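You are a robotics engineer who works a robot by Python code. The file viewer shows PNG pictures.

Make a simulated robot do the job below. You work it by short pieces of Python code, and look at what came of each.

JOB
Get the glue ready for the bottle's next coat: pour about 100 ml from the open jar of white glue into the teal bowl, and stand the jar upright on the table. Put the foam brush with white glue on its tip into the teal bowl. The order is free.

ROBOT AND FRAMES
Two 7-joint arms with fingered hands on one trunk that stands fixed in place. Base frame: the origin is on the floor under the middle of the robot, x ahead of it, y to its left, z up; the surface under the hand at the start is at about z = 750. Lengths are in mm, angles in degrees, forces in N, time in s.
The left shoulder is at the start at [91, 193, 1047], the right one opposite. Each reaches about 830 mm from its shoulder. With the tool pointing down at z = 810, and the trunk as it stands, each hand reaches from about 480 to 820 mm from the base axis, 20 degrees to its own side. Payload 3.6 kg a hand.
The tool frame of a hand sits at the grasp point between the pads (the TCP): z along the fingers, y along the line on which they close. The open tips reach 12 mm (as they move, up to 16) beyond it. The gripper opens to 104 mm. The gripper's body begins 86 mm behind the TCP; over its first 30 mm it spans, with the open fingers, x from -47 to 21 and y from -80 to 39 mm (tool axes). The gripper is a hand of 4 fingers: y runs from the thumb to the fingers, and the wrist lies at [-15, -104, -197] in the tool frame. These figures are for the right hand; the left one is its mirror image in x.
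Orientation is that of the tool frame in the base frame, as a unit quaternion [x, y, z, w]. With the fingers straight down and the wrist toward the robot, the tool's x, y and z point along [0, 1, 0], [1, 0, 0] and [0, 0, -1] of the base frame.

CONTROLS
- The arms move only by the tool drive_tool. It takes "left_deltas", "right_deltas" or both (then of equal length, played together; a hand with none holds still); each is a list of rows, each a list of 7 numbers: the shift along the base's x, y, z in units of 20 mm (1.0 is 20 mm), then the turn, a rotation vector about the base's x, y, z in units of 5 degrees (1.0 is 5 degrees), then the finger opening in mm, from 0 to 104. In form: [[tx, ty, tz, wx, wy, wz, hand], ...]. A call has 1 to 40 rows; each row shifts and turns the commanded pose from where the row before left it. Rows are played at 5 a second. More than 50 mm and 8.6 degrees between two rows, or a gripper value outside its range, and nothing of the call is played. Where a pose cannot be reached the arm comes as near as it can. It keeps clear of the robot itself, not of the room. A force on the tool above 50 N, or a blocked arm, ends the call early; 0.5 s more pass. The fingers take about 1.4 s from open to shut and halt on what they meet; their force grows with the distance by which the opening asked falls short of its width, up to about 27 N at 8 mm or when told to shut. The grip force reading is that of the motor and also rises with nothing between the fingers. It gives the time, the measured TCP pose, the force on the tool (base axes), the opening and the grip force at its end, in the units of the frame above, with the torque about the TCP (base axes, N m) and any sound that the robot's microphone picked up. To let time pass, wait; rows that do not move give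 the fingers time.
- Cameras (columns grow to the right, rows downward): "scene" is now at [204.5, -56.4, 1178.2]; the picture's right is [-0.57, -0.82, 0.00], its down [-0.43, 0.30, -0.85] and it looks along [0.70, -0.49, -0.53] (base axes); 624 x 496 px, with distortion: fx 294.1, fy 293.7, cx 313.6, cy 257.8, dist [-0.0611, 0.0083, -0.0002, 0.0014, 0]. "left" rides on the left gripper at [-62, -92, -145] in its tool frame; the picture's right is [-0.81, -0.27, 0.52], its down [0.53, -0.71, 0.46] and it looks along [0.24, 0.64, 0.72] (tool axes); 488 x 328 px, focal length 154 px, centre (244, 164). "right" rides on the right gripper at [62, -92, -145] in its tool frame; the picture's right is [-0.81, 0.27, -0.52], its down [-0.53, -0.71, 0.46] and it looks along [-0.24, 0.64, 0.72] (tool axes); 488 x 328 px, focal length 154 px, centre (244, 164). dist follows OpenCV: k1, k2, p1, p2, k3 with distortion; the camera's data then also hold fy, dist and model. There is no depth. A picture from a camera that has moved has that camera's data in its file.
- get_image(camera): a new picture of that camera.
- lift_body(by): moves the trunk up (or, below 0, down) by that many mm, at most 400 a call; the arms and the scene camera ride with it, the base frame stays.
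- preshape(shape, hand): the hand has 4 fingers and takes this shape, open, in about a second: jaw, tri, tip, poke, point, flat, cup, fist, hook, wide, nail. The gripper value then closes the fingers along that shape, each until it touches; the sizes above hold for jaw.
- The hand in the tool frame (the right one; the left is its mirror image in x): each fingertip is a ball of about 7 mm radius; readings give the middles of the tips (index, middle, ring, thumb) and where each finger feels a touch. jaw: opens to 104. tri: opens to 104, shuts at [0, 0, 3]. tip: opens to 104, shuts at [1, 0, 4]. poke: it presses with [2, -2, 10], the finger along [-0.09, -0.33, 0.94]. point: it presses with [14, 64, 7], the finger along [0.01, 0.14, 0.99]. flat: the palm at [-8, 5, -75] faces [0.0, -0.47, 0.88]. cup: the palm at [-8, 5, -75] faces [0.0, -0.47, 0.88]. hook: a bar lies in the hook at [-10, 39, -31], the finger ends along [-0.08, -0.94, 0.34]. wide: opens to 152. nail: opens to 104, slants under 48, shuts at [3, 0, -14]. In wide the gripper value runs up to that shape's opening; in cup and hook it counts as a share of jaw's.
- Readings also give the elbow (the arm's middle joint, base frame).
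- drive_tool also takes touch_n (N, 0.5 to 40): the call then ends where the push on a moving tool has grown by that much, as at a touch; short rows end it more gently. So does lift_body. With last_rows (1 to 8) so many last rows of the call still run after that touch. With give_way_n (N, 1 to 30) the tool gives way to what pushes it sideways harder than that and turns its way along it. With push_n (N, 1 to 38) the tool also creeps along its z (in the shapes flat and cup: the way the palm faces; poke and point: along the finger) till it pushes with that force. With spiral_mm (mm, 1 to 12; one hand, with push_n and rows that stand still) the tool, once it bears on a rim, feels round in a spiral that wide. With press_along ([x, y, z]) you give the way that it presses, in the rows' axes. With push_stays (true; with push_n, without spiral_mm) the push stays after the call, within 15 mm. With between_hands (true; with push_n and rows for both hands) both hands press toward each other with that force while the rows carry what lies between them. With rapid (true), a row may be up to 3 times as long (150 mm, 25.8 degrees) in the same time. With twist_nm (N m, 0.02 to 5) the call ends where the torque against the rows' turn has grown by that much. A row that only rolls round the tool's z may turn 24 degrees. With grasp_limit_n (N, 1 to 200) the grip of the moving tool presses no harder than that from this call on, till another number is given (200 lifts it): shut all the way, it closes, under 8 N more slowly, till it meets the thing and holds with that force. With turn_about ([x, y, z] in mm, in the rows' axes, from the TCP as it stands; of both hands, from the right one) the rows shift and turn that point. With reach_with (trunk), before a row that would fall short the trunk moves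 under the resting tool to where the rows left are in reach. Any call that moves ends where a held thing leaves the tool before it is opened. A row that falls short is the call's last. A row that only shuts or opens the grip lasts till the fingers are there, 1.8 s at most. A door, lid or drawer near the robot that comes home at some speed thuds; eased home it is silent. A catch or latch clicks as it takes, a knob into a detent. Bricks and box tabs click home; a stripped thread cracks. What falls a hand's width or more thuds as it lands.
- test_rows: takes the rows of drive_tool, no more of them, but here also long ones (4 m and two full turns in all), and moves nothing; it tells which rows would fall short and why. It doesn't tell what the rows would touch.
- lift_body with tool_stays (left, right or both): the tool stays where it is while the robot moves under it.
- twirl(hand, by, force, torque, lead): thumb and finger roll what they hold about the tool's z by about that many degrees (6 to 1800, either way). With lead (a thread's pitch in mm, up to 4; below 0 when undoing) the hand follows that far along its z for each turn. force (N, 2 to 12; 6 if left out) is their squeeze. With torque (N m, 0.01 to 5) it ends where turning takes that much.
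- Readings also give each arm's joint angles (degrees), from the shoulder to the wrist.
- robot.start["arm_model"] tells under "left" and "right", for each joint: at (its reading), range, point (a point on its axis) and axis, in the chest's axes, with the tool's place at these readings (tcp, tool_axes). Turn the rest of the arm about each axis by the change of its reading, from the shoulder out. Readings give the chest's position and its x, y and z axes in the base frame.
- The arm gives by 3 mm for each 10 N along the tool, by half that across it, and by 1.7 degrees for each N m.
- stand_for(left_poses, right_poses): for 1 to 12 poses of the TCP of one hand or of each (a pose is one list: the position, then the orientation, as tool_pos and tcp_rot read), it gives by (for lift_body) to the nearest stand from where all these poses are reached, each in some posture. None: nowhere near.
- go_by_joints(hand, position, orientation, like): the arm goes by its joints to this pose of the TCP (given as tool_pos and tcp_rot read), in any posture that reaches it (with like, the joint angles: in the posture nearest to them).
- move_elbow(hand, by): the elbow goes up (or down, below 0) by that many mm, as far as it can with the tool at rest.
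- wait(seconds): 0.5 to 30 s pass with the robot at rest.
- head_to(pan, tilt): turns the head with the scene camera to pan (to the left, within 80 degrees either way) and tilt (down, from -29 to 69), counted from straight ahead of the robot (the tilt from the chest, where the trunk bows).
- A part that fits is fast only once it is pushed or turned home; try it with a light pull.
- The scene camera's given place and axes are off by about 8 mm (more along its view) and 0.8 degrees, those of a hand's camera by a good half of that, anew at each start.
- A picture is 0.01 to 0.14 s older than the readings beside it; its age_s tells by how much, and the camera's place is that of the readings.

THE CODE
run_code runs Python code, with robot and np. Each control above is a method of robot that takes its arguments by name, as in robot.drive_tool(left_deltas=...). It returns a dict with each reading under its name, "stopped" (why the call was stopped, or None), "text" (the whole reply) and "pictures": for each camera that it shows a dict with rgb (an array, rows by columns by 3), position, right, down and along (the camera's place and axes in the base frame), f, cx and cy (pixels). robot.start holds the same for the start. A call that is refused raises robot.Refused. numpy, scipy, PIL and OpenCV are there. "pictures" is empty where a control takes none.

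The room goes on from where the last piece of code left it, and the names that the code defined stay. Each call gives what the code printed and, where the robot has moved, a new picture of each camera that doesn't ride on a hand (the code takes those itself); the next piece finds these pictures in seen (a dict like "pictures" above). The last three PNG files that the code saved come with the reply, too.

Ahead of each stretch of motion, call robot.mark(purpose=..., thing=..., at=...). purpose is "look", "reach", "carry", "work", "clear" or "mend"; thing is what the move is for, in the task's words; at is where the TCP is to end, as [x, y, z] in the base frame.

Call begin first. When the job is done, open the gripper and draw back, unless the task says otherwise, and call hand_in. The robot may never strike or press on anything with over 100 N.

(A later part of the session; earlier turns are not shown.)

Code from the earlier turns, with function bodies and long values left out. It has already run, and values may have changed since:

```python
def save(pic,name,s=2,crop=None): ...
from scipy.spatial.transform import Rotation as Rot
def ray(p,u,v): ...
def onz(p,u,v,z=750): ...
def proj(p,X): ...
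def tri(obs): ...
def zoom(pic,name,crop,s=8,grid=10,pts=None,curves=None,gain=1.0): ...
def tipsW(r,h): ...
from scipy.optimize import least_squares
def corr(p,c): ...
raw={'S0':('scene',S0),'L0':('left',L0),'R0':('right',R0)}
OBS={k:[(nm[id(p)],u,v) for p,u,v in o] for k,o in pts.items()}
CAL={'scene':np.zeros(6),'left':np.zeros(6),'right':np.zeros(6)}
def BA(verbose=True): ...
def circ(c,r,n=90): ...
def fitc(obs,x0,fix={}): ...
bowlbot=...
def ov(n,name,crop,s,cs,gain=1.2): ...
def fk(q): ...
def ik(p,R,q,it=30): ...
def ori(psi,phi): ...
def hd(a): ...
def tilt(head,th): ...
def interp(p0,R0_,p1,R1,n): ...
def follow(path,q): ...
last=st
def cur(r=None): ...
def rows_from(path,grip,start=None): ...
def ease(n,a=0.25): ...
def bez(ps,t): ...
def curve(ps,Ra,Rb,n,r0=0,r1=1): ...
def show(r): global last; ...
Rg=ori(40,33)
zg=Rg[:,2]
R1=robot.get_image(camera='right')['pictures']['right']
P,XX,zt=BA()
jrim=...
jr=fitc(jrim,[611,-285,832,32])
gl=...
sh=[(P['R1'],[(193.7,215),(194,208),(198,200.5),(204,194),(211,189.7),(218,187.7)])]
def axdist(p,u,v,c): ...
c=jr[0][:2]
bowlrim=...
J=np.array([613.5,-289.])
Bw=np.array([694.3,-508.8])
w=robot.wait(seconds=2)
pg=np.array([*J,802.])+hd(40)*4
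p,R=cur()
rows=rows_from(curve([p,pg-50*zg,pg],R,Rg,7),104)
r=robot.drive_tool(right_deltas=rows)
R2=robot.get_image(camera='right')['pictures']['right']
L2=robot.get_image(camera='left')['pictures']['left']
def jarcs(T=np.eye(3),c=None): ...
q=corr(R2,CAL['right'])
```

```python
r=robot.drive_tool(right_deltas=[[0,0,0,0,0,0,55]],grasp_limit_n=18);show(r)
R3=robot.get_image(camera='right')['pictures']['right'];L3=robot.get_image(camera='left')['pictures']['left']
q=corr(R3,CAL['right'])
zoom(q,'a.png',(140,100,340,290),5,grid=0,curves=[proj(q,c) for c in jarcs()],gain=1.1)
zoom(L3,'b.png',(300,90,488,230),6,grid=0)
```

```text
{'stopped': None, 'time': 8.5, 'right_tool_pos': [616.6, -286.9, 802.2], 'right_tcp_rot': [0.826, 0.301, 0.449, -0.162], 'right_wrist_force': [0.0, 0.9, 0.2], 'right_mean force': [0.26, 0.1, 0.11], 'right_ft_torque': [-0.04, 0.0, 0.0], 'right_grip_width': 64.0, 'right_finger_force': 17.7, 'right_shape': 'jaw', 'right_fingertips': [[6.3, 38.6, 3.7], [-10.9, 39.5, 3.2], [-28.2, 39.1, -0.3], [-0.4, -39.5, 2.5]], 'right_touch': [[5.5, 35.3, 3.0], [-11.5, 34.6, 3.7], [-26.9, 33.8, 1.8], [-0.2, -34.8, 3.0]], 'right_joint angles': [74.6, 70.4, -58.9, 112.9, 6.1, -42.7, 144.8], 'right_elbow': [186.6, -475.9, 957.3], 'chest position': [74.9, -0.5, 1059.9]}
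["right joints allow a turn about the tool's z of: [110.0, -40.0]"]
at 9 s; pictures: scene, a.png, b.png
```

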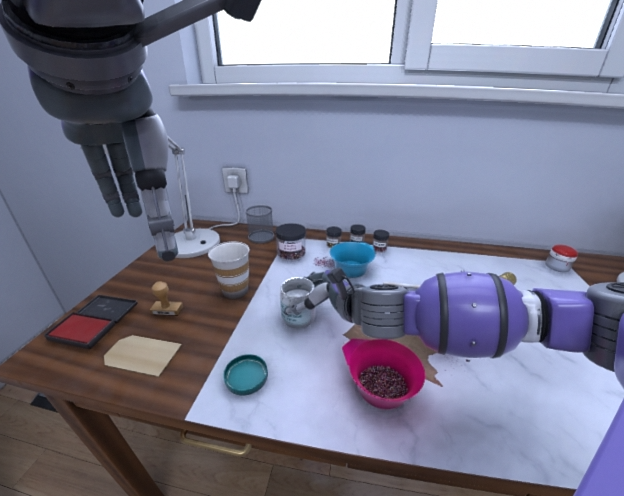

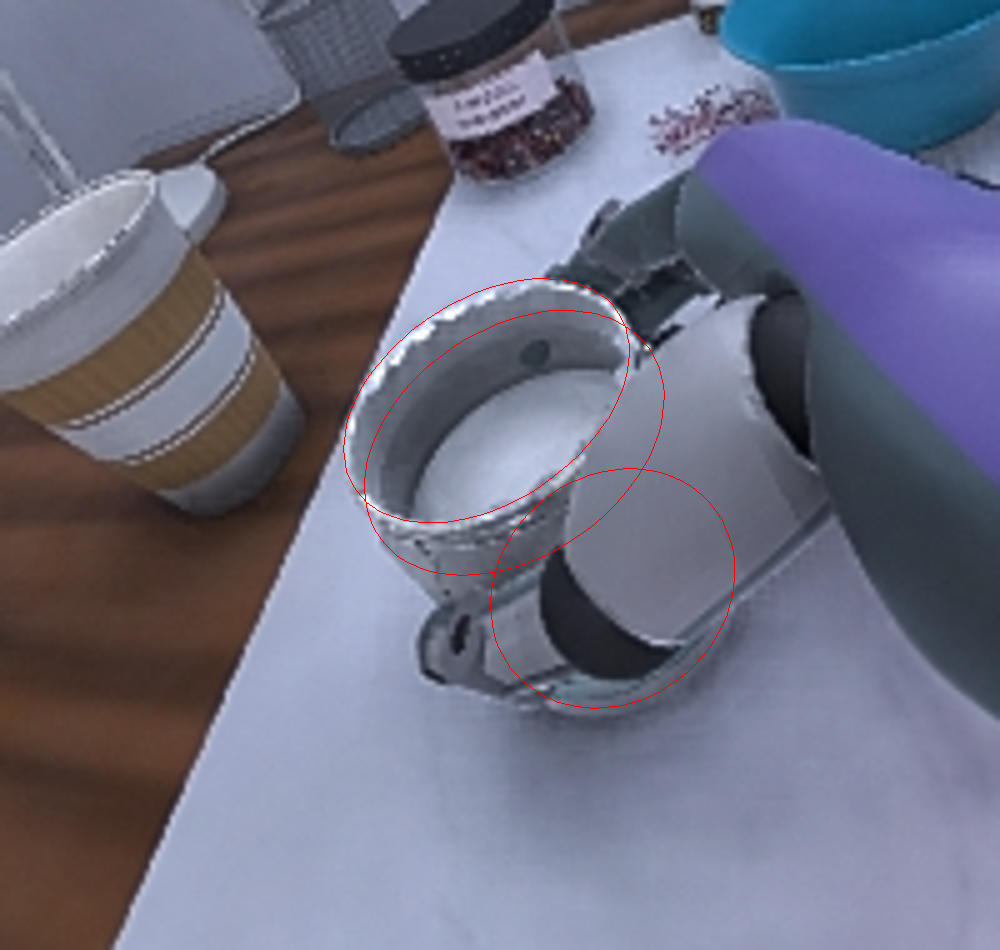

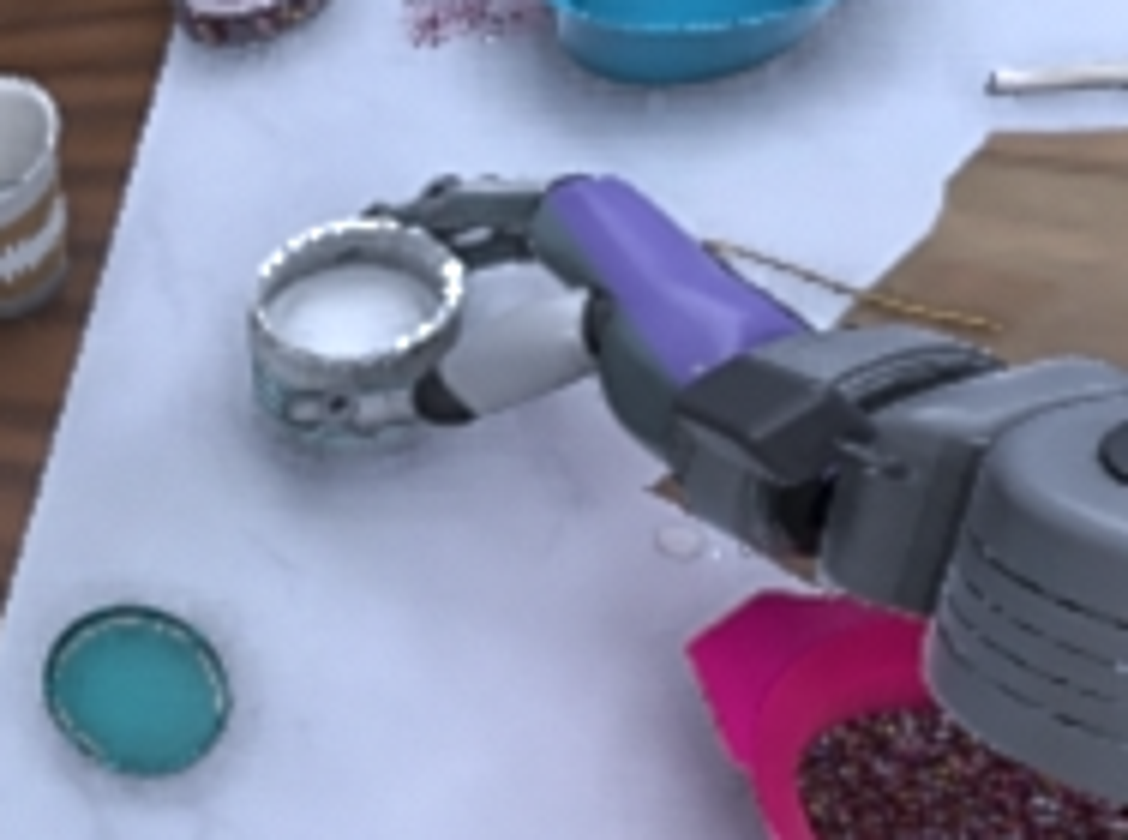

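```python
pg_,Rg_=cur()
Jc=np.array([613.7,-288.6,750.])
Jt=Rg_.T@(Jc-pg_);JR=Rg_.T   # jar base centre and jar axes in tool frame
print('jar base in tool',Jt.round(1))
g=np.mgrid[-35:35:141j,-35:35:141j,3.25:81.75:158j]
def vol(th,rb=34,rn=31.7,lev=None):
    m=(g[0]**2+g[1]**2)<np.where(g[2]<68,rb,rn)**2
    t=np.radians(th);h=-g[0]*np.sin(t)+g[2]*np.cos(t)
    hl=-rn*np.sin(t)+82*np.cos(t) if lev is None else lev
    return (m&(h<hl)).sum()*0.125/1000
for rb,rn,lv in((34,31.7,50.5),(33,31.5,51.5),(32,32,52.2)):
    V0=vol(0,rb,rn,lv);print(rb,round(V0),[(t,round(V0-vol(t,rb,rn))) for t in (40,45,50,55,60,63,66,69,72)])
PSI=28;HEAD=63
Yaw=Rot.from_euler('z',PSI-40,degrees=True).as_matrix()
Rp=Yaw@Rg_
def ppose(th,back=10):
    T=tilt(HEAD,th)
    lipoff=Yaw@(Jc-pg_)+[0,0,82]+hd(HEAD)*33
    lip=np.array([*Bw,np.interp(th,[0,25,42,55,70],[905,888,866,848,836])])-hd(HEAD)*back
    return lip-T@lipoff,T@Rp
def clear(th):
    p,R=ppose(th);T=R@JR;c=p+R@Jt
    S=np.vstack([circ([0,0,z],36)@T.T+c for z in np.arange(0,82,2)]+[np.array(last['right_fingertips'])@R.T+p-[0,0,12]])
    rim=circ([*Bw,800],60,180)
    return np.linalg.norm(S[:,None]-rim[None],axis=2).min().round(1),S[:,2].min().round()
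print([(t,clear(t)) for t in (0,15,25,35,42,50,60,70,75)])
p1,R1_=ppose(30)
carry=curve([pg_,pg_+[0,0,110],p1+[-15,70,12],p1],Rg_,R1_,20,0.3,1)
print([tuple(p.round()) for p,R in carry])
rows=rows_from(carry,55)
print(robot.test_rows(right_deltas=rows+rows_from([ppose(t) for t in range(35,80,5)],55,carry[-1]))['text'])
Q,E=follow(carry+[ppose(t) for t in range(35,80,5)],last['right_joint angles']);print(Q[[19,-3,-1]].round(),E)
```

```text
jar base in tool [-45.6  -0.7  25.6]
34 172 [(40, -16), (45, 1), (50, 24), (55, 49), (60, 73), (63, 87), (66, 99), (69, 111), (72, 123)]
33 166 [(40, -13), (45, 4), (50, 25), (55, 49), (60, 72), (63, 85), (66, 98), (69, 109), (72, 120)]
32 157 [(40, -10), (45, 6), (50, 26), (55, 49), (60, 72), (63, 84), (66, 96), (69, 107), (72, 118)]
[(0, (23.0, 823.0)), (15, (20.1, 815.0)), (25, (16.9, 812.0)), (35, (7.8, 806.0)), (42, (4.1, 803.0)), (50, (7.0, 800.0)), (60, (10.2, 800.0)), (70, (13.8, 805.0)), (75, (18.9, 812.0))]
[(617.0, -287.0, 808.0), (617.0, -288.0, 816.0), (617.0, -291.0, 827.0), (619.0, -296.0, 838.0), (621.0, -306.0, 850.0), (623.0, -319.0, 861.0), (627.0, -335.0, 869.0), (631.0, -353.0, 875.0), (635.0, -374.0, 880.0), (639.0, -395.0, 882.0), (644.0, -417.0, 884.0), (649.0, -440.0, 884.0), (653.0, -462.0, 883.0), (658.0, -484.0, 881.0), (662.0, -505.0, 879.0), (666.0, -523.0, 876.0), (669.0, -536.0, 874.0), (671.0, -545.0, 873.0), (672.0, -552.0, 872.0), (673.0, -556.0, 871.0)]
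rows 20 max mm 23.1 deg 2.9
rows 9 max mm 3.7 deg 5.0
every row is in reach
right fingertips at the last pose, as now bent (base frame): [[707.0, -568.0, 876.0], [696.0, -580.0, 880.0], [682.0, -589.0, 887.0], [650.0, -532.0, 834.0]]
[[ 97.  71. -61.  77.  36. -42.  89.]
 [101.  63. -69.  78.  13. -60.  77.]
 [103.  61. -72.  77.   8. -65.  73.]] 0.0009748116455107712
at 9 s; pictures: scene
```

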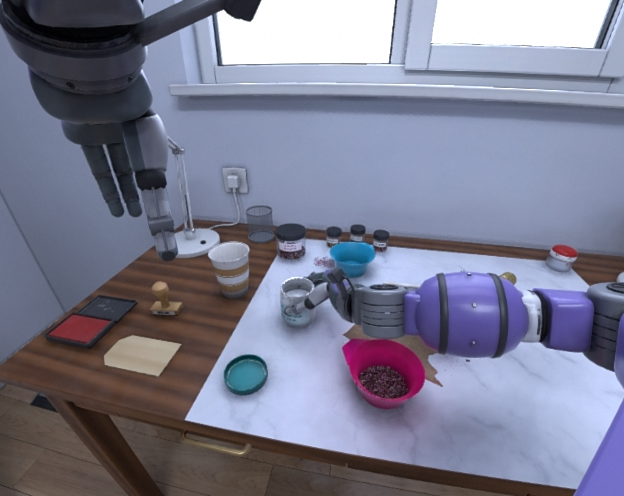

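```python
def ppose(th,back=15):
    T=tilt(HEAD,th)
    lipoff=Yaw@(Jc-pg_)+[0,0,82]+hd(HEAD)*33
    lip=np.array([*Bw,np.interp(th,[0,25,42,55,70],[908,894,874,857,843])])-hd(HEAD)*back
    return lip-T@lipoff,T@Rp
def clr(p,R):
    T=R@JR;c=p+R@Jt
    S=np.vstack([circ([0,0,z],36)@T.T+c for z in np.arange(0,82,2)]+[np.array(last['right_fingertips'])@R.T+p-[0,0,12]])
    return np.linalg.norm(S[:,None]-circ([*Bw,800],60,180)[None],axis=2).min().round(1)
print([(t,clr(*ppose(t))) for t in (0,15,25,35,42,50,60,70,75)])
p1,R1_=ppose(30)
carry=curve([pg_,pg_+[0,0,115],p1+[-15,70,12],p1],Rg_,R1_,20,0.3,1)
cl=[clr(*c) for c in carry];print(cl)
if min(cl)>12:
    robot.mark(purpose='carry',thing='open jar of white glue',at=[float(x) for x in p1.round()])
    r=robot.drive_tool(right_deltas=rows_from(carry,55));show(r)
    w=robot.wait(seconds=5);print(w['right_mean force'],w['right_ft_torque']);last=w
    def snap():
        return [robot.get_image(camera=c)['pictures'][c] for c in ('scene','left','right')]
    def jarnow(r=None):
        p,R=cur(r);return jarcs(R@JR,p+R@Jt)
    def bowlcs(): return [circ([*Bw,800],60),circ([*Bw,752],39.5)]
    S4,L4,R4=snap()
    q=corr(R4,CAL['right']);zoom(q,'a.png',(120,90,350,300),5,grid=0,curves=[proj(q,c) for c in jarnow()[:1]+bowlcs()],gain=1.1)
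    q=corr(L4,CAL['left']);zoom(q,'b.png',(360,0,488,130),7,grid=0,curves=[proj(q,c) for c in jarnow()+bowlcs()],gain=1.1)
    q=corr(S4,CAL['scene']);zoom(q,'c.png',(310,180,440,290),8,grid=0,curves=[proj(q,c) for c in jarnow()+bowlcs()],gain=1.1)
```

```text
[(0, 26.0), (15, 23.8), (25, 21.2), (35, 13.4), (42, 13.5), (50, 16.8), (60, 19.9), (70, 22.1), (75, 26.9)]
[135.6, 133.1, 129.2, 123.4, 115.0, 104.0, 91.3, 74.5, 58.6, 46.1, 39.4, 34.3, 29.4, 27.3, 27.0, 25.8, 23.4, 20.7, 18.5, 16.9]
rows 20 max mm 23.4 deg 2.9
{'stopped': None, 'time': 12.8, 'right_tool_pos': [671.1, -559.0, 878.1], 'right_tcp_rot': [0.906, 0.297, 0.296, 0.062], 'right_wrist_force': [0.3, 0.4, -1.5], 'right_ft_torque': [0.03, -0.03, 0.01], 'right_grip_width': 59.1, 'right_finger_force': 12.7, 'right_shape': 'jaw', 'right_fingertips': [[6.3, 35.5, 3.7], [-10.9, 39.5, 3.2], [-27.9, 39.9, 0.6], [0.6, -38.2, 3.1]], 'right_touch': [[5.0, 33.1, 0.7], [-11.2, 34.2, 3.1], [-25.6, 33.8, 2.6], [-0.8, -33.9, -0.6]], 'right_joint angles': [97.0, 71.3, -59.4, 76.6, 36.7, -43.3, 86.9], 'right_elbow': [207.5, -479.1, 1000.3], 'chest position': [75.5, 0.5, 1058.1]}
["right joints allow a turn about the tool's z of: [80.0, -30.0]"]
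[-0.06, -0.05, -2.26] [0.0, 0.0, 0.0]
at 18 s; pictures: scene, a.png, b.png, c.png
```

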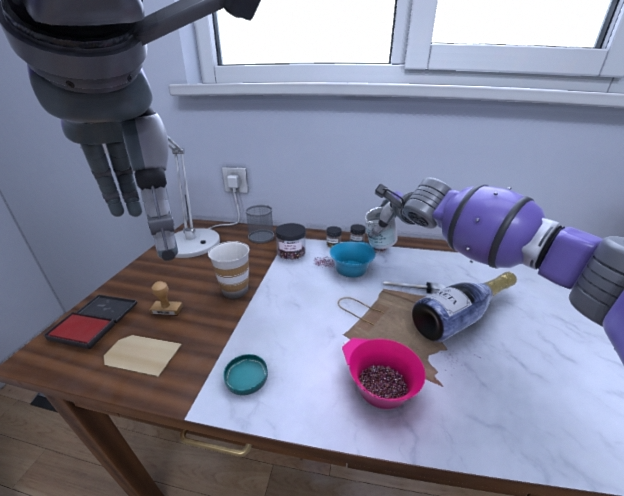

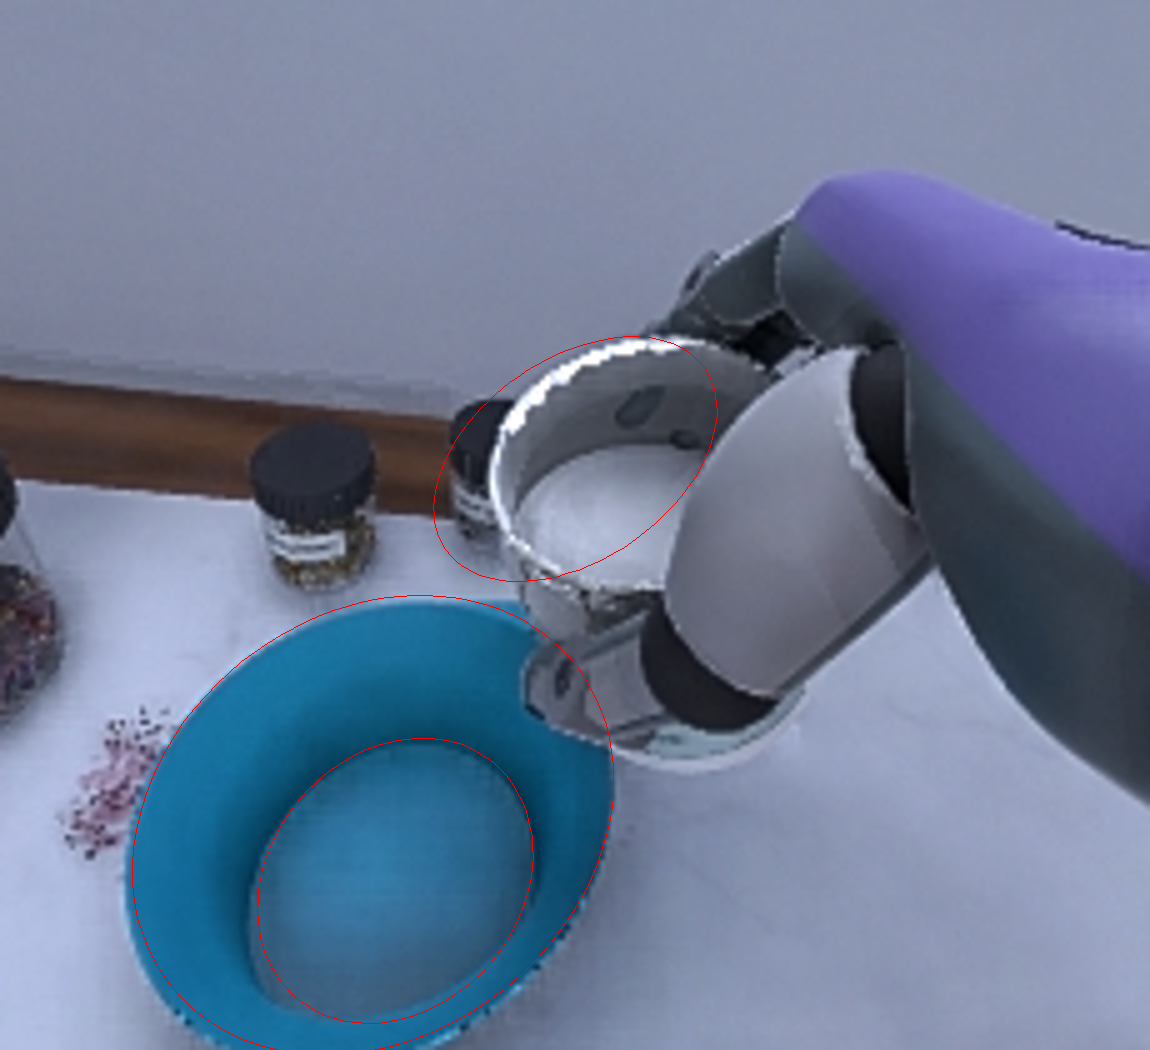

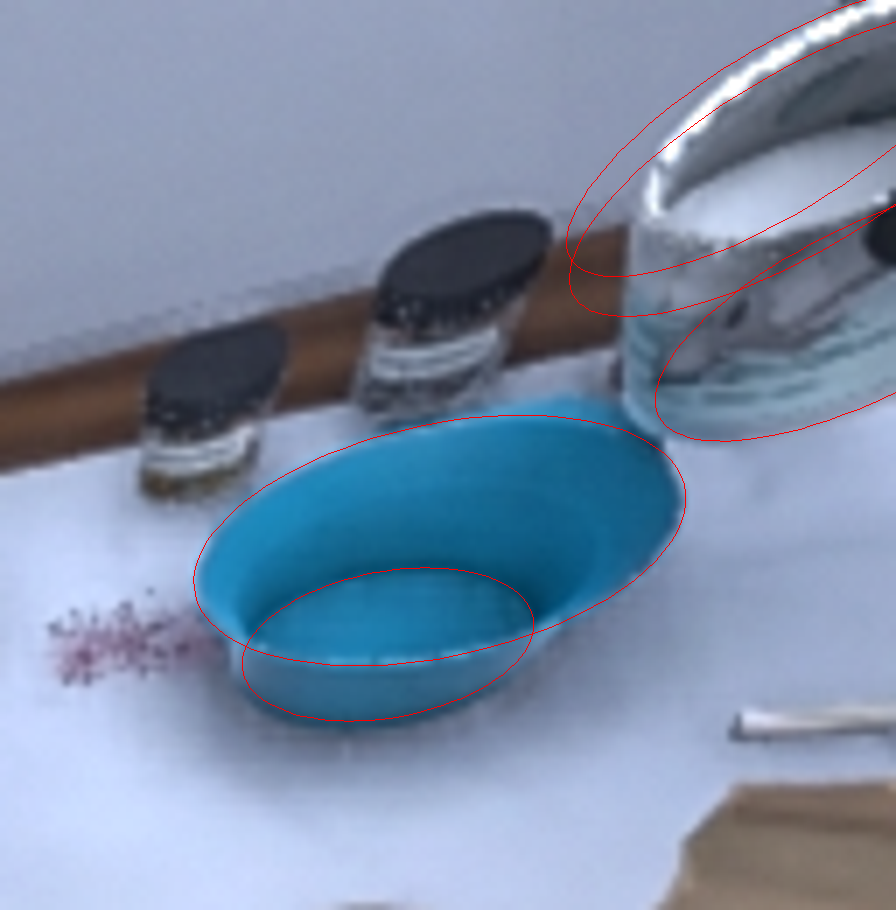

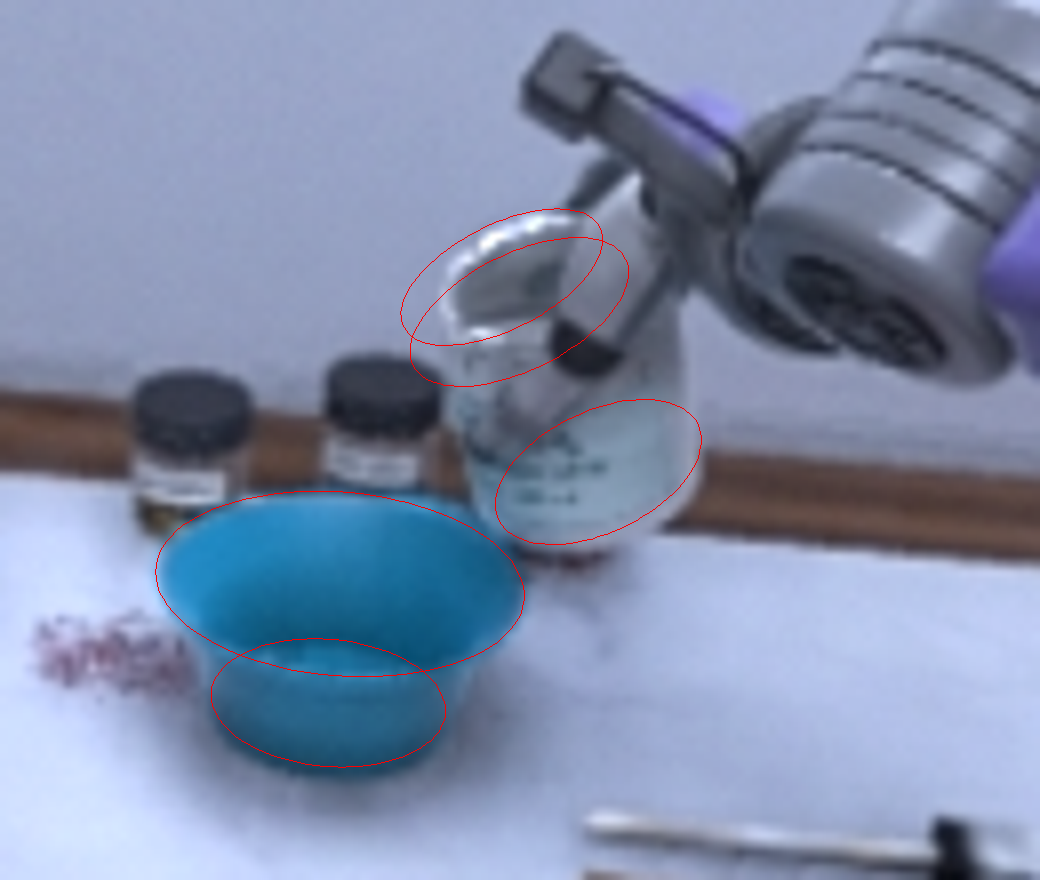

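```python
print({k:last[k] for k in last if k.startswith('right_')})
zoom(R4,'a.png',(205,145,295,255),10,gain=1.1)
zoom(S4,'b.png',(355,195,410,260),15,gain=1.1)
zoom(R3,'c.png',(200,145,295,255),10,gain=1.1)
```

```text
{'right_tool_pos': [670.9, -559.0, 878.0], 'right_tcp_rot': [0.906, 0.297, 0.296, 0.062], 'right_wrist_force': [-0.3, -0.6, -1.4], 'right_mean force': [-0.06, -0.05, -2.26], 'right_ft_torque': [0.0, 0.0, 0.0], 'right_grip_width': 58.4, 'right_finger_force': 11.7, 'right_shape': 'jaw', 'right_fingertips': [[5.6, 35.3, 4.4], [-11.5, 39.2, 4.0], [-27.9, 39.9, 0.6], [0.9, -38.5, 2.4]], 'right_touch': [[4.5, 32.9, -0.5], [-11.7, 35.2, 2.3], [-26.0, 34.1, 1.6], [-0.4, -34.3, -1.2]], 'right_joint angles': [96.9, 71.4, -59.4, 76.6, 36.6, -43.3, 87.0], 'right_elbow': [202.9, -479.1, 1002.7]}
at 18 s; pictures: a.png, b.png, c.png
```

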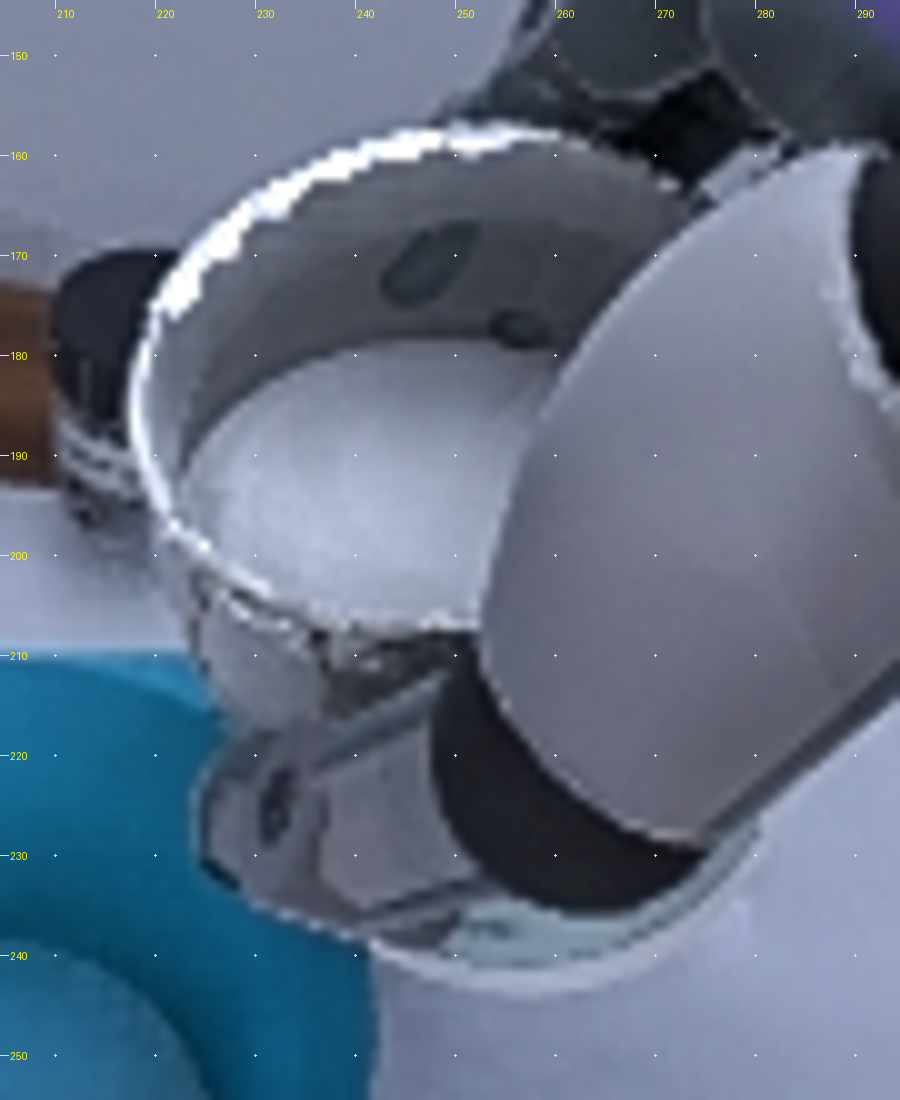

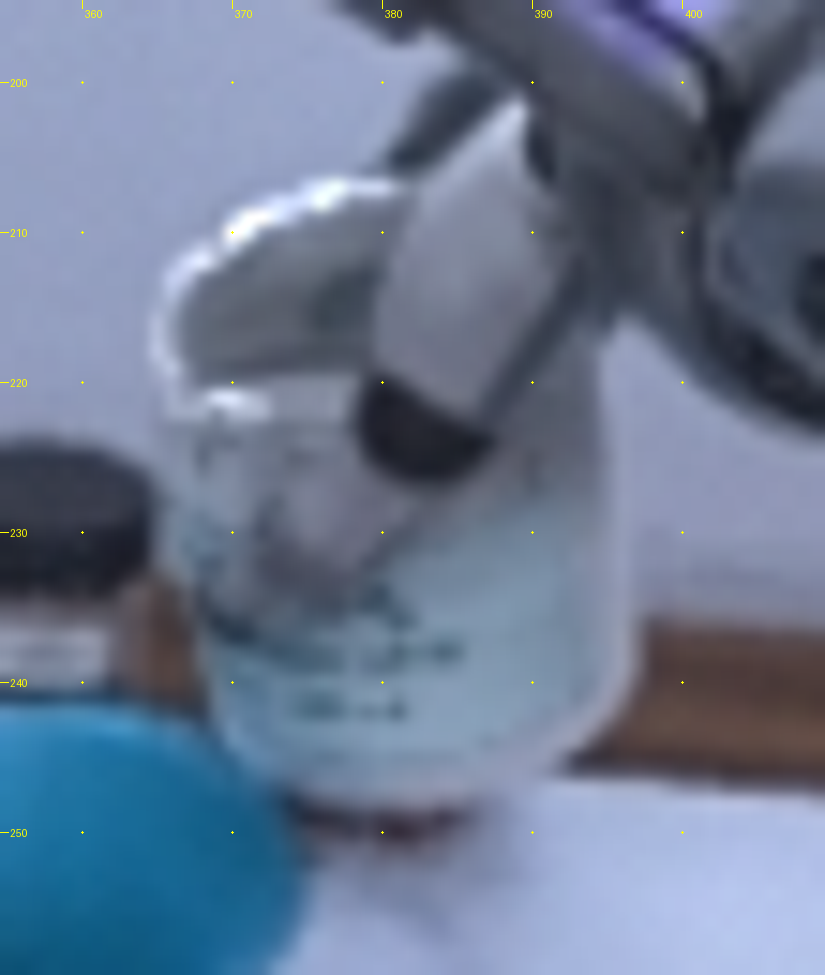

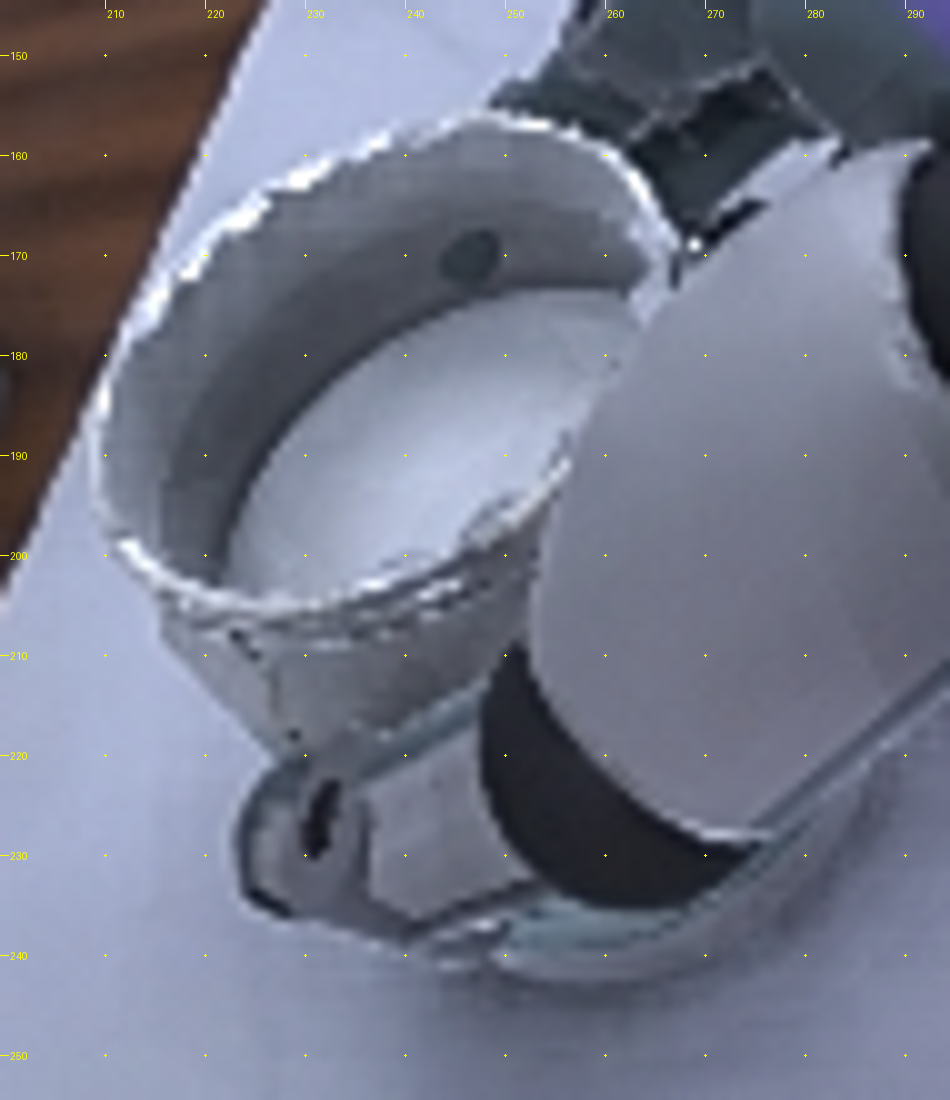

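```python
def axR(a):
    a=a/np.linalg.norm(a);v=np.cross([0,0,1],a);n=np.linalg.norm(v)
    return Rot.from_rotvec(v/max(n,1e-9)*np.arctan2(n,a[2])).as_matrix()
def fitjar(rim,base,sil,c0,a0,rr=33,rb=35.3):
    # c = rim centre, a = axis (world)
    A0=axR(a0)
    def un(x): return c0+x[:3],A0@Rot.from_rotvec([x[3]/100,x[4]/100,0]).as_matrix()
    def cd(p,C,u,v):
        c=proj(p,C);d=c[1:]-c[:-1];w=np.array([u,v])-c[:-1];t=np.clip((w*d).sum(1)/(d*d).sum(1),0,1)
        e=w-d*t[:,None];i=np.argmin((e*e).sum(1));return np.linalg.norm(e[i])*np.sign(d[i,0]*w[i,1]-d[i,1]*w[i,0])
    def res(x):
        c,T=un(x);r=[]
        C=circ([0,0,0],rr,120)@T.T+c;B=circ([0,0,-81],rb,120)@T.T+c
        for p,uv in rim: r+=[cd(p,C,u,v) for u,v in uv]
        for p,uv in base: r+=[cd(p,B,u,v) for u,v in uv]
        for p,uv in sil:
            for u,v in uv:
                o,d=ray(p,u,v);n=np.cross(d,T[:,2]);n/=np.linalg.norm(n);r.append((abs((c-o)@n)-35.6)*p['f']/np.linalg.norm(c-o))
        return np.r_[r,x*0.01]
    s=least_squares(res,np.zeros(5),diff_step=None);c,T=un(s.x);a=T[:,2]
    print('rim centre',c.round(1),'tilt %.1f heading %.1f'%(np.degrees(np.arccos(a[2])),np.degrees(np.arctan2(a[1],a[0]))),'rms %.2f'%np.sqrt(np.mean(s.fun**2)))
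    return c,a
cR=lambda p:corr(p,CAL['right']);cS=lambda p:corr(p,CAL['scene']);cL=lambda p:corr(p,CAL['left'])
c,a=fitjar([(cR(R3),[(209,189),(210.5,181),(215,174),(223,166.3),(231,161.5),(239,158.3),(248,156.3),(255,157.3),(262,162),(256,190),(247,199),(238,203),(228,205),(219,204),(212,199.5)])],
 [(cR(R3),[(252,241.5),(260,242.7),(270,241.5),(280,235.5)])],[(cR(R3),[(216,209.5),(221,214.5),(226,219)])],Jc+[0,0,82],np.array([0,0,1.]))
print('tool',Rg_.T@(c-pg_),Rg_.T@a)
p,R=cur()
rimR4=[(218,186),(219,179),(222.5,173),(228,167),(237,161.5),(245,158.7),(253,158),(260,158.2),(270,162),(220,194),(224,199),(230,203.5),(238,206.7),(247,207)]
c,a=fitjar([(cR(R4),rimR4)],[(cR(R4),[(244,240.5),(250,243),(257,244),(265,242.5),(273,237),(279,230)])],[(cR(R4),[(222.3,204),(224,211),(226.5,217)])],p+R@(Jt+JR[:,2]*82),R@JR[:,2])
print('tool',R.T@(c-p),R.T@a)
c,a=fitjar([(cR(R4),rimR4),(cS(S4),[(365,217),(367,212.3),(371,209),(376,207.2),(380,206.8),(366,220.5),(370,221.5)])],[(cR(R4),[(244,240.5),(250,243),(257,244),(265,242.5),(273,237),(279,230)]),(cS(S4),[(374,247.3),(381,248.2),(388,246.7),(395,242)])],[(cR(R4),[(222.3,204),(224,211),(226.5,217)]),(cS(S4),[(365,228),(368,239),(394.7,220),(397,234)])],c,a)
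print('tool',R.T@(c-p),R.T@a)
```

```text
rim centre [ 612.7 -288.2  831. ] tilt 1.4 heading 23.5 rms 0.40
tool [ 22.03129619  -1.44668525 -18.91717436] [ 0.85122944  0.00962741 -0.52470539]
rim centre [ 660.9 -556.3  907.7] tilt 17.5 heading 87.3 rms 0.35
tool [  9.91424      1.32970404 -29.80434704] [ 0.65765704  0.0373245  -0.75239225]
rim centre [ 661.9 -556.5  906.9] tilt 17.9 heading 85.0 rms 0.47
tool [ 10.02822617   1.80646427 -28.62822804] [ 0.6682097   0.03785055 -0.74300951]
at 18 s; pictures: none, as the robot has not moved
```

```python
robot.mark(purpose='mend',thing='open jar of white glue',at=[float(x) for x in cur()[0].round()])
r=robot.drive_tool(right_deltas=[[0,0,0,0,0,0,35]],grasp_limit_n=18);show(r)
R5a=robot.get_image(camera='right')['pictures']['right']
w=robot.wait(seconds=3);show(w)
S5,L5,R5=snap()
zoom(R5a,'a.png',(205,145,295,255),10,gain=1.1,pts=rimR4)
zoom(R5,'b.png',(205,145,295,255),10,gain=1.1,pts=rimR4)
```

```text
{'stopped': None, 'time': 18.2, 'right_tool_pos': [670.9, -559.0, 878.1], 'right_tcp_rot': [0.906, 0.297, 0.296, 0.062], 'right_wrist_force': [0.1, -0.6, -2.8], 'right_mean force': [-0.27, -0.03, -2.19], 'right_ft_torque': [0.0, -0.02, -0.02], 'right_grip_width': 58.1, 'right_finger_force': 18.2, 'right_shape': 'jaw', 'right_fingertips': [[5.6, 35.3, 4.4], [-11.1, 39.3, 4.0], [-28.1, 39.4, 1.7], [0.7, -36.8, 2.8]], 'right_touch': [[4.9, 33.1, 0.5], [-11.9, 34.2, 3.0], [-26.0, 33.7, 2.2], [-1.0, -33.9, 0.3]], 'right_joint angles': [96.9, 71.4, -59.4, 76.6, 36.6, -43.3, 87.0], 'right_elbow': [202.9, -479.1, 1002.7], 'chest position': [75.5, 0.5, 1058.1]}
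["right joints allow a turn about the tool's z of: [80.0, -30.0]"]
{'stopped': None, 'time': 21.2, 'right_tool_pos': [670.9, -559.0, 878.1], 'right_tcp_rot': [0.906, 0.297, 0.296, 0.062], 'right_wrist_force': [-0.2, -0.5, -2.7], 'right_mean force': [0.09, 0.07, -2.1], 'right_ft_torque': [-0.01, -0.02, 0.05], 'right_grip_width': 57.8, 'right_finger_force': 17.6, 'right_shape': 'jaw', 'right_fingertips': [[5.6, 35.3, 4.4], [-11.6, 40.5, 4.1], [-28.1, 39.4, 1.7], [0.7, -36.8, 2.8]], 'right_touch': [[4.6, 32.7, -0.4], [-10.8, 35.0, 4.4], [-26.3, 33.7, 2.2], [-0.9, -33.6, -0.1]], 'right_joint angles': [96.9, 71.4, -59.4, 76.6, 36.6, -43.3, 87.0], 'right_elbow': [202.9, -479.1, 1002.7], 'chest position': [75.5, 0.5, 1058.1]}
[]
at 21 s; pictures: scene, a.png, b.png
```

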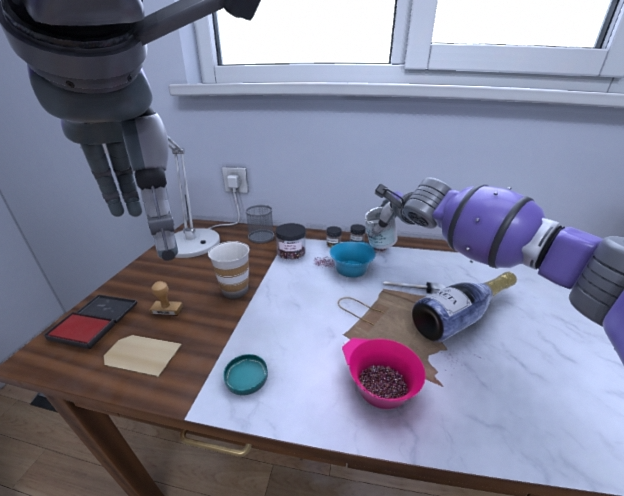

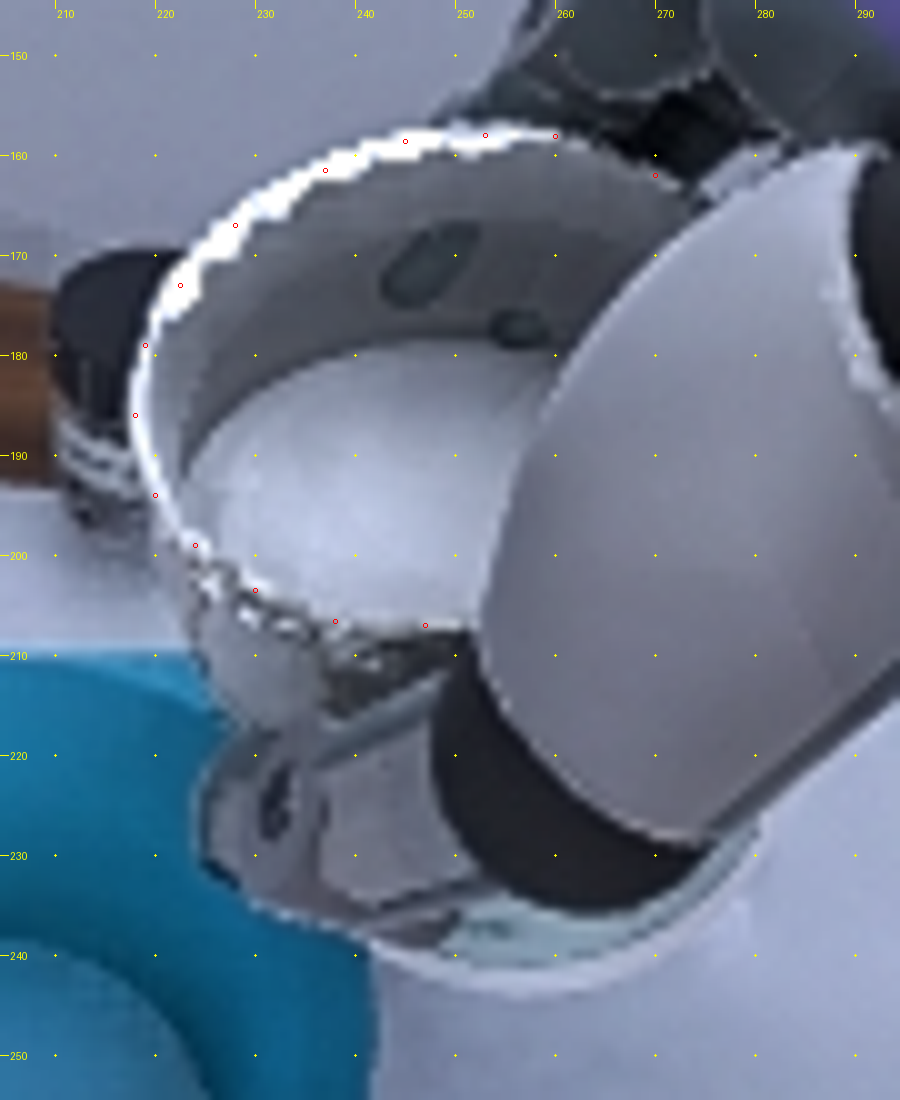

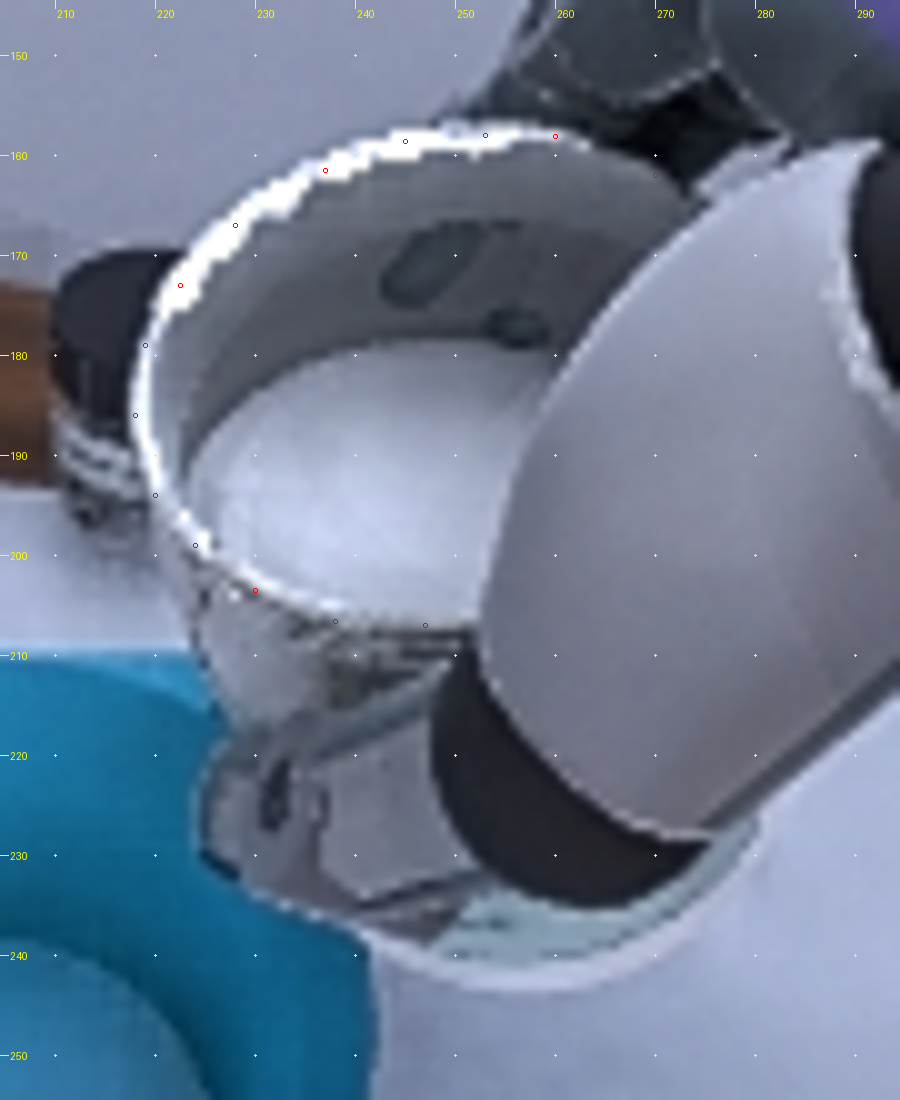

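```python
ct=np.array([10.3,1.8,-29.3]);at=np.array([0.656,0.035,-0.754]);at/=np.linalg.norm(at)
def setjar(ct_,at_,alpha=35):
    global ct,at,Bt,Jt,JR
    ct,at=np.array(ct_),np.array(at_)/np.linalg.norm(at_)
    yy=np.array([0,1.,0]);yy=yy-at*(yy@at);yy/=np.linalg.norm(yy);u=np.cross(at,yy)
    ld=u*np.cos(np.radians(alpha))-yy*np.sin(np.radians(alpha))
    Bt=np.stack([ld,np.cross(at,ld),at],1);JR=Bt;Jt=ct-82*at
setjar(ct,at);print(Bt.round(2))
def Rz(a): return Rot.from_euler('z',a,degrees=True).as_matrix()
def ppose(th,back=14):
    R=tilt(HEAD,th)@Rz(HEAD)@Bt.T
    lip=np.array([*Bw,np.interp(th,[0,25,42,55,70],[908,894,874,857,845])])-hd(HEAD)*back
    return lip-R@(ct+33*Bt[:,0]),R
for HEAD in (63,70,78):
    path=interp(*cur(),*ppose(35),5)+[ppose(t) for t in range(40,81,5)]
    Q,E=follow(path,last['right_joint angles']);print(HEAD,Q[[4,-3,-1]].round(),round(E,4),fk(Q[-3])[2][[3,5]].round(),[clr(*c) for c in path])
    print(robot.test_rows(right_deltas=rows_from(path,35))['text'])
```

```text
[[ 0.63 -0.41  0.66]
 [-0.57 -0.82  0.03]
 [ 0.52 -0.4  -0.75]]
63 [[104.  62. -64.  73.  27. -62.  77.]
 [106.  53. -76.  69.   4. -74.  69.]
 [107.  51. -79.  67.  -1. -77.  65.]] 0.0 [[ 291. -426.  984.]
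 [ 575. -381.  953.]] [18.2, 17.0, 15.8, 14.6, 13.4, 12.4, 14.0, 16.1, 17.3, 19.9, 22.0, 23.6, 26.8, 29.1]
rows 14 max mm 3.3 deg 5.0
every row is in reach
right fingertips at the last pose, as now bent (base frame): [[708.0, -568.0, 878.0], [700.0, -579.0, 889.0], [687.0, -584.0, 899.0], [654.0, -539.0, 840.0]]
70 [[104.  64. -64.  71.  32. -54.  70.]
 [105.  57. -74.  72.   4. -66.  67.]
 [105.  54. -77.  71.  -2. -70.  64.]] 0.0 [[ 276. -439.  984.]
 [ 560. -396.  953.]] [18.1, 17.0, 15.8, 14.5, 13.4, 12.4, 14.0, 16.1, 17.3, 19.9, 22.0, 23.6, 26.7, 29.1]
rows 14 max mm 3.3 deg 5.0
every row is in reach
right fingertips at the last pose, as now bent (base frame): [[715.0, -567.0, 878.0], [708.0, -578.0, 889.0], [696.0, -585.0, 899.0], [658.0, -544.0, 840.0]]
78 [[105.  65. -64.  68.  41. -45.  59.]
 [103.  60. -72.  74.   5. -57.  64.]
 [103.  58. -75.  74.  -3. -61.  62.]] 0.0 [[ 260. -450.  985.]
 [ 546. -416.  953.]] [18.1, 16.9, 15.8, 14.6, 13.4, 12.4, 14.0, 16.1, 17.3, 19.9, 22.0, 23.6, 26.7, 29.1]
rows 14 max mm 4.0 deg 5.0
every row is in reach
right fingertips at the last pose, as now bent (base frame): [[723.0, -563.0, 878.0], [718.0, -576.0, 889.0], [707.0, -584.0, 899.0], [663.0, -549.0, 840.0]]
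at 21 s; pictures: scene
```

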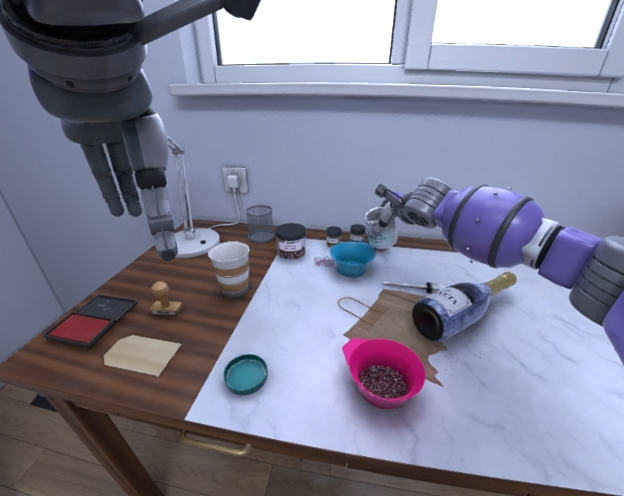

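```python
HEAD=70
p,R=cur();p1,R1_=ppose(40)
path=curve([p,p1],R,R1_,9)
robot.mark(purpose='work',thing='pour white glue from the jar into the teal bowl',at=[float(x) for x in ppose(66)[0].round()])
r=robot.drive_tool(right_deltas=rows_from(path,35));show(r)
def views(S,L,Rr,extra=[]):
    p,R=cur();lip=p+R@(ct+33*Bt[:,0]);dr=np.array([lip,[lip[0],lip[1],752]])
    q=cR(Rr);zoom(q,'a.png',(110,130,320,328),5,grid=0,curves=[proj(q,c) for c in jarnow()[:1]+bowlcs()[:1]+extra],pts=proj(q,dr),gain=1.1)
    q=cL(L);zoom(q,'b.png',(360,0,488,130),7,grid=0,curves=[proj(q,c) for c in jarnow()[:1]+extra],pts=proj(q,dr),gain=1.1)
    q=cS(S);zoom(q,'c.png',(310,190,420,290),8,grid=0,curves=[proj(q,c) for c in jarnow()[::2]+extra],pts=proj(q,dr),gain=1.1)
S6,L6,R6=snap();views(S6,L6,R6)
```

```text
rows 9 max mm 2.1 deg 3.4
{'stopped': None, 'time': 23.3, 'right_tool_pos': [682.1, -558.4, 870.6], 'right_tcp_rot': [0.906, 0.368, 0.123, 0.169], 'right_wrist_force': [0.3, -0.2, -1.7], 'right_ft_torque': [0.03, -0.03, -0.02], 'right_grip_width': 57.6, 'right_finger_force': 17.9, 'right_shape': 'jaw', 'right_fingertips': [[5.6, 35.3, 4.4], [-11.6, 40.5, 4.1], [-28.1, 39.4, 1.7], [0.7, -36.8, 2.8]], 'right_touch': [[4.5, 33.3, -1.1], [-12.1, 35.0, 4.0], [-25.7, 33.8, 1.6], [-0.6, -33.5, 0.2]], 'right_joint angles': [104.9, 63.2, -66.3, 71.3, 28.2, -55.1, 70.4], 'right_elbow': [250.6, -460.7, 1001.6], 'chest position': [75.0, -1.0, 1060.6]}
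["right joints allow a turn about the tool's z of: [70.0, -30.0]"]
at 23 s; pictures: scene, a.png, b.png, c.png
```

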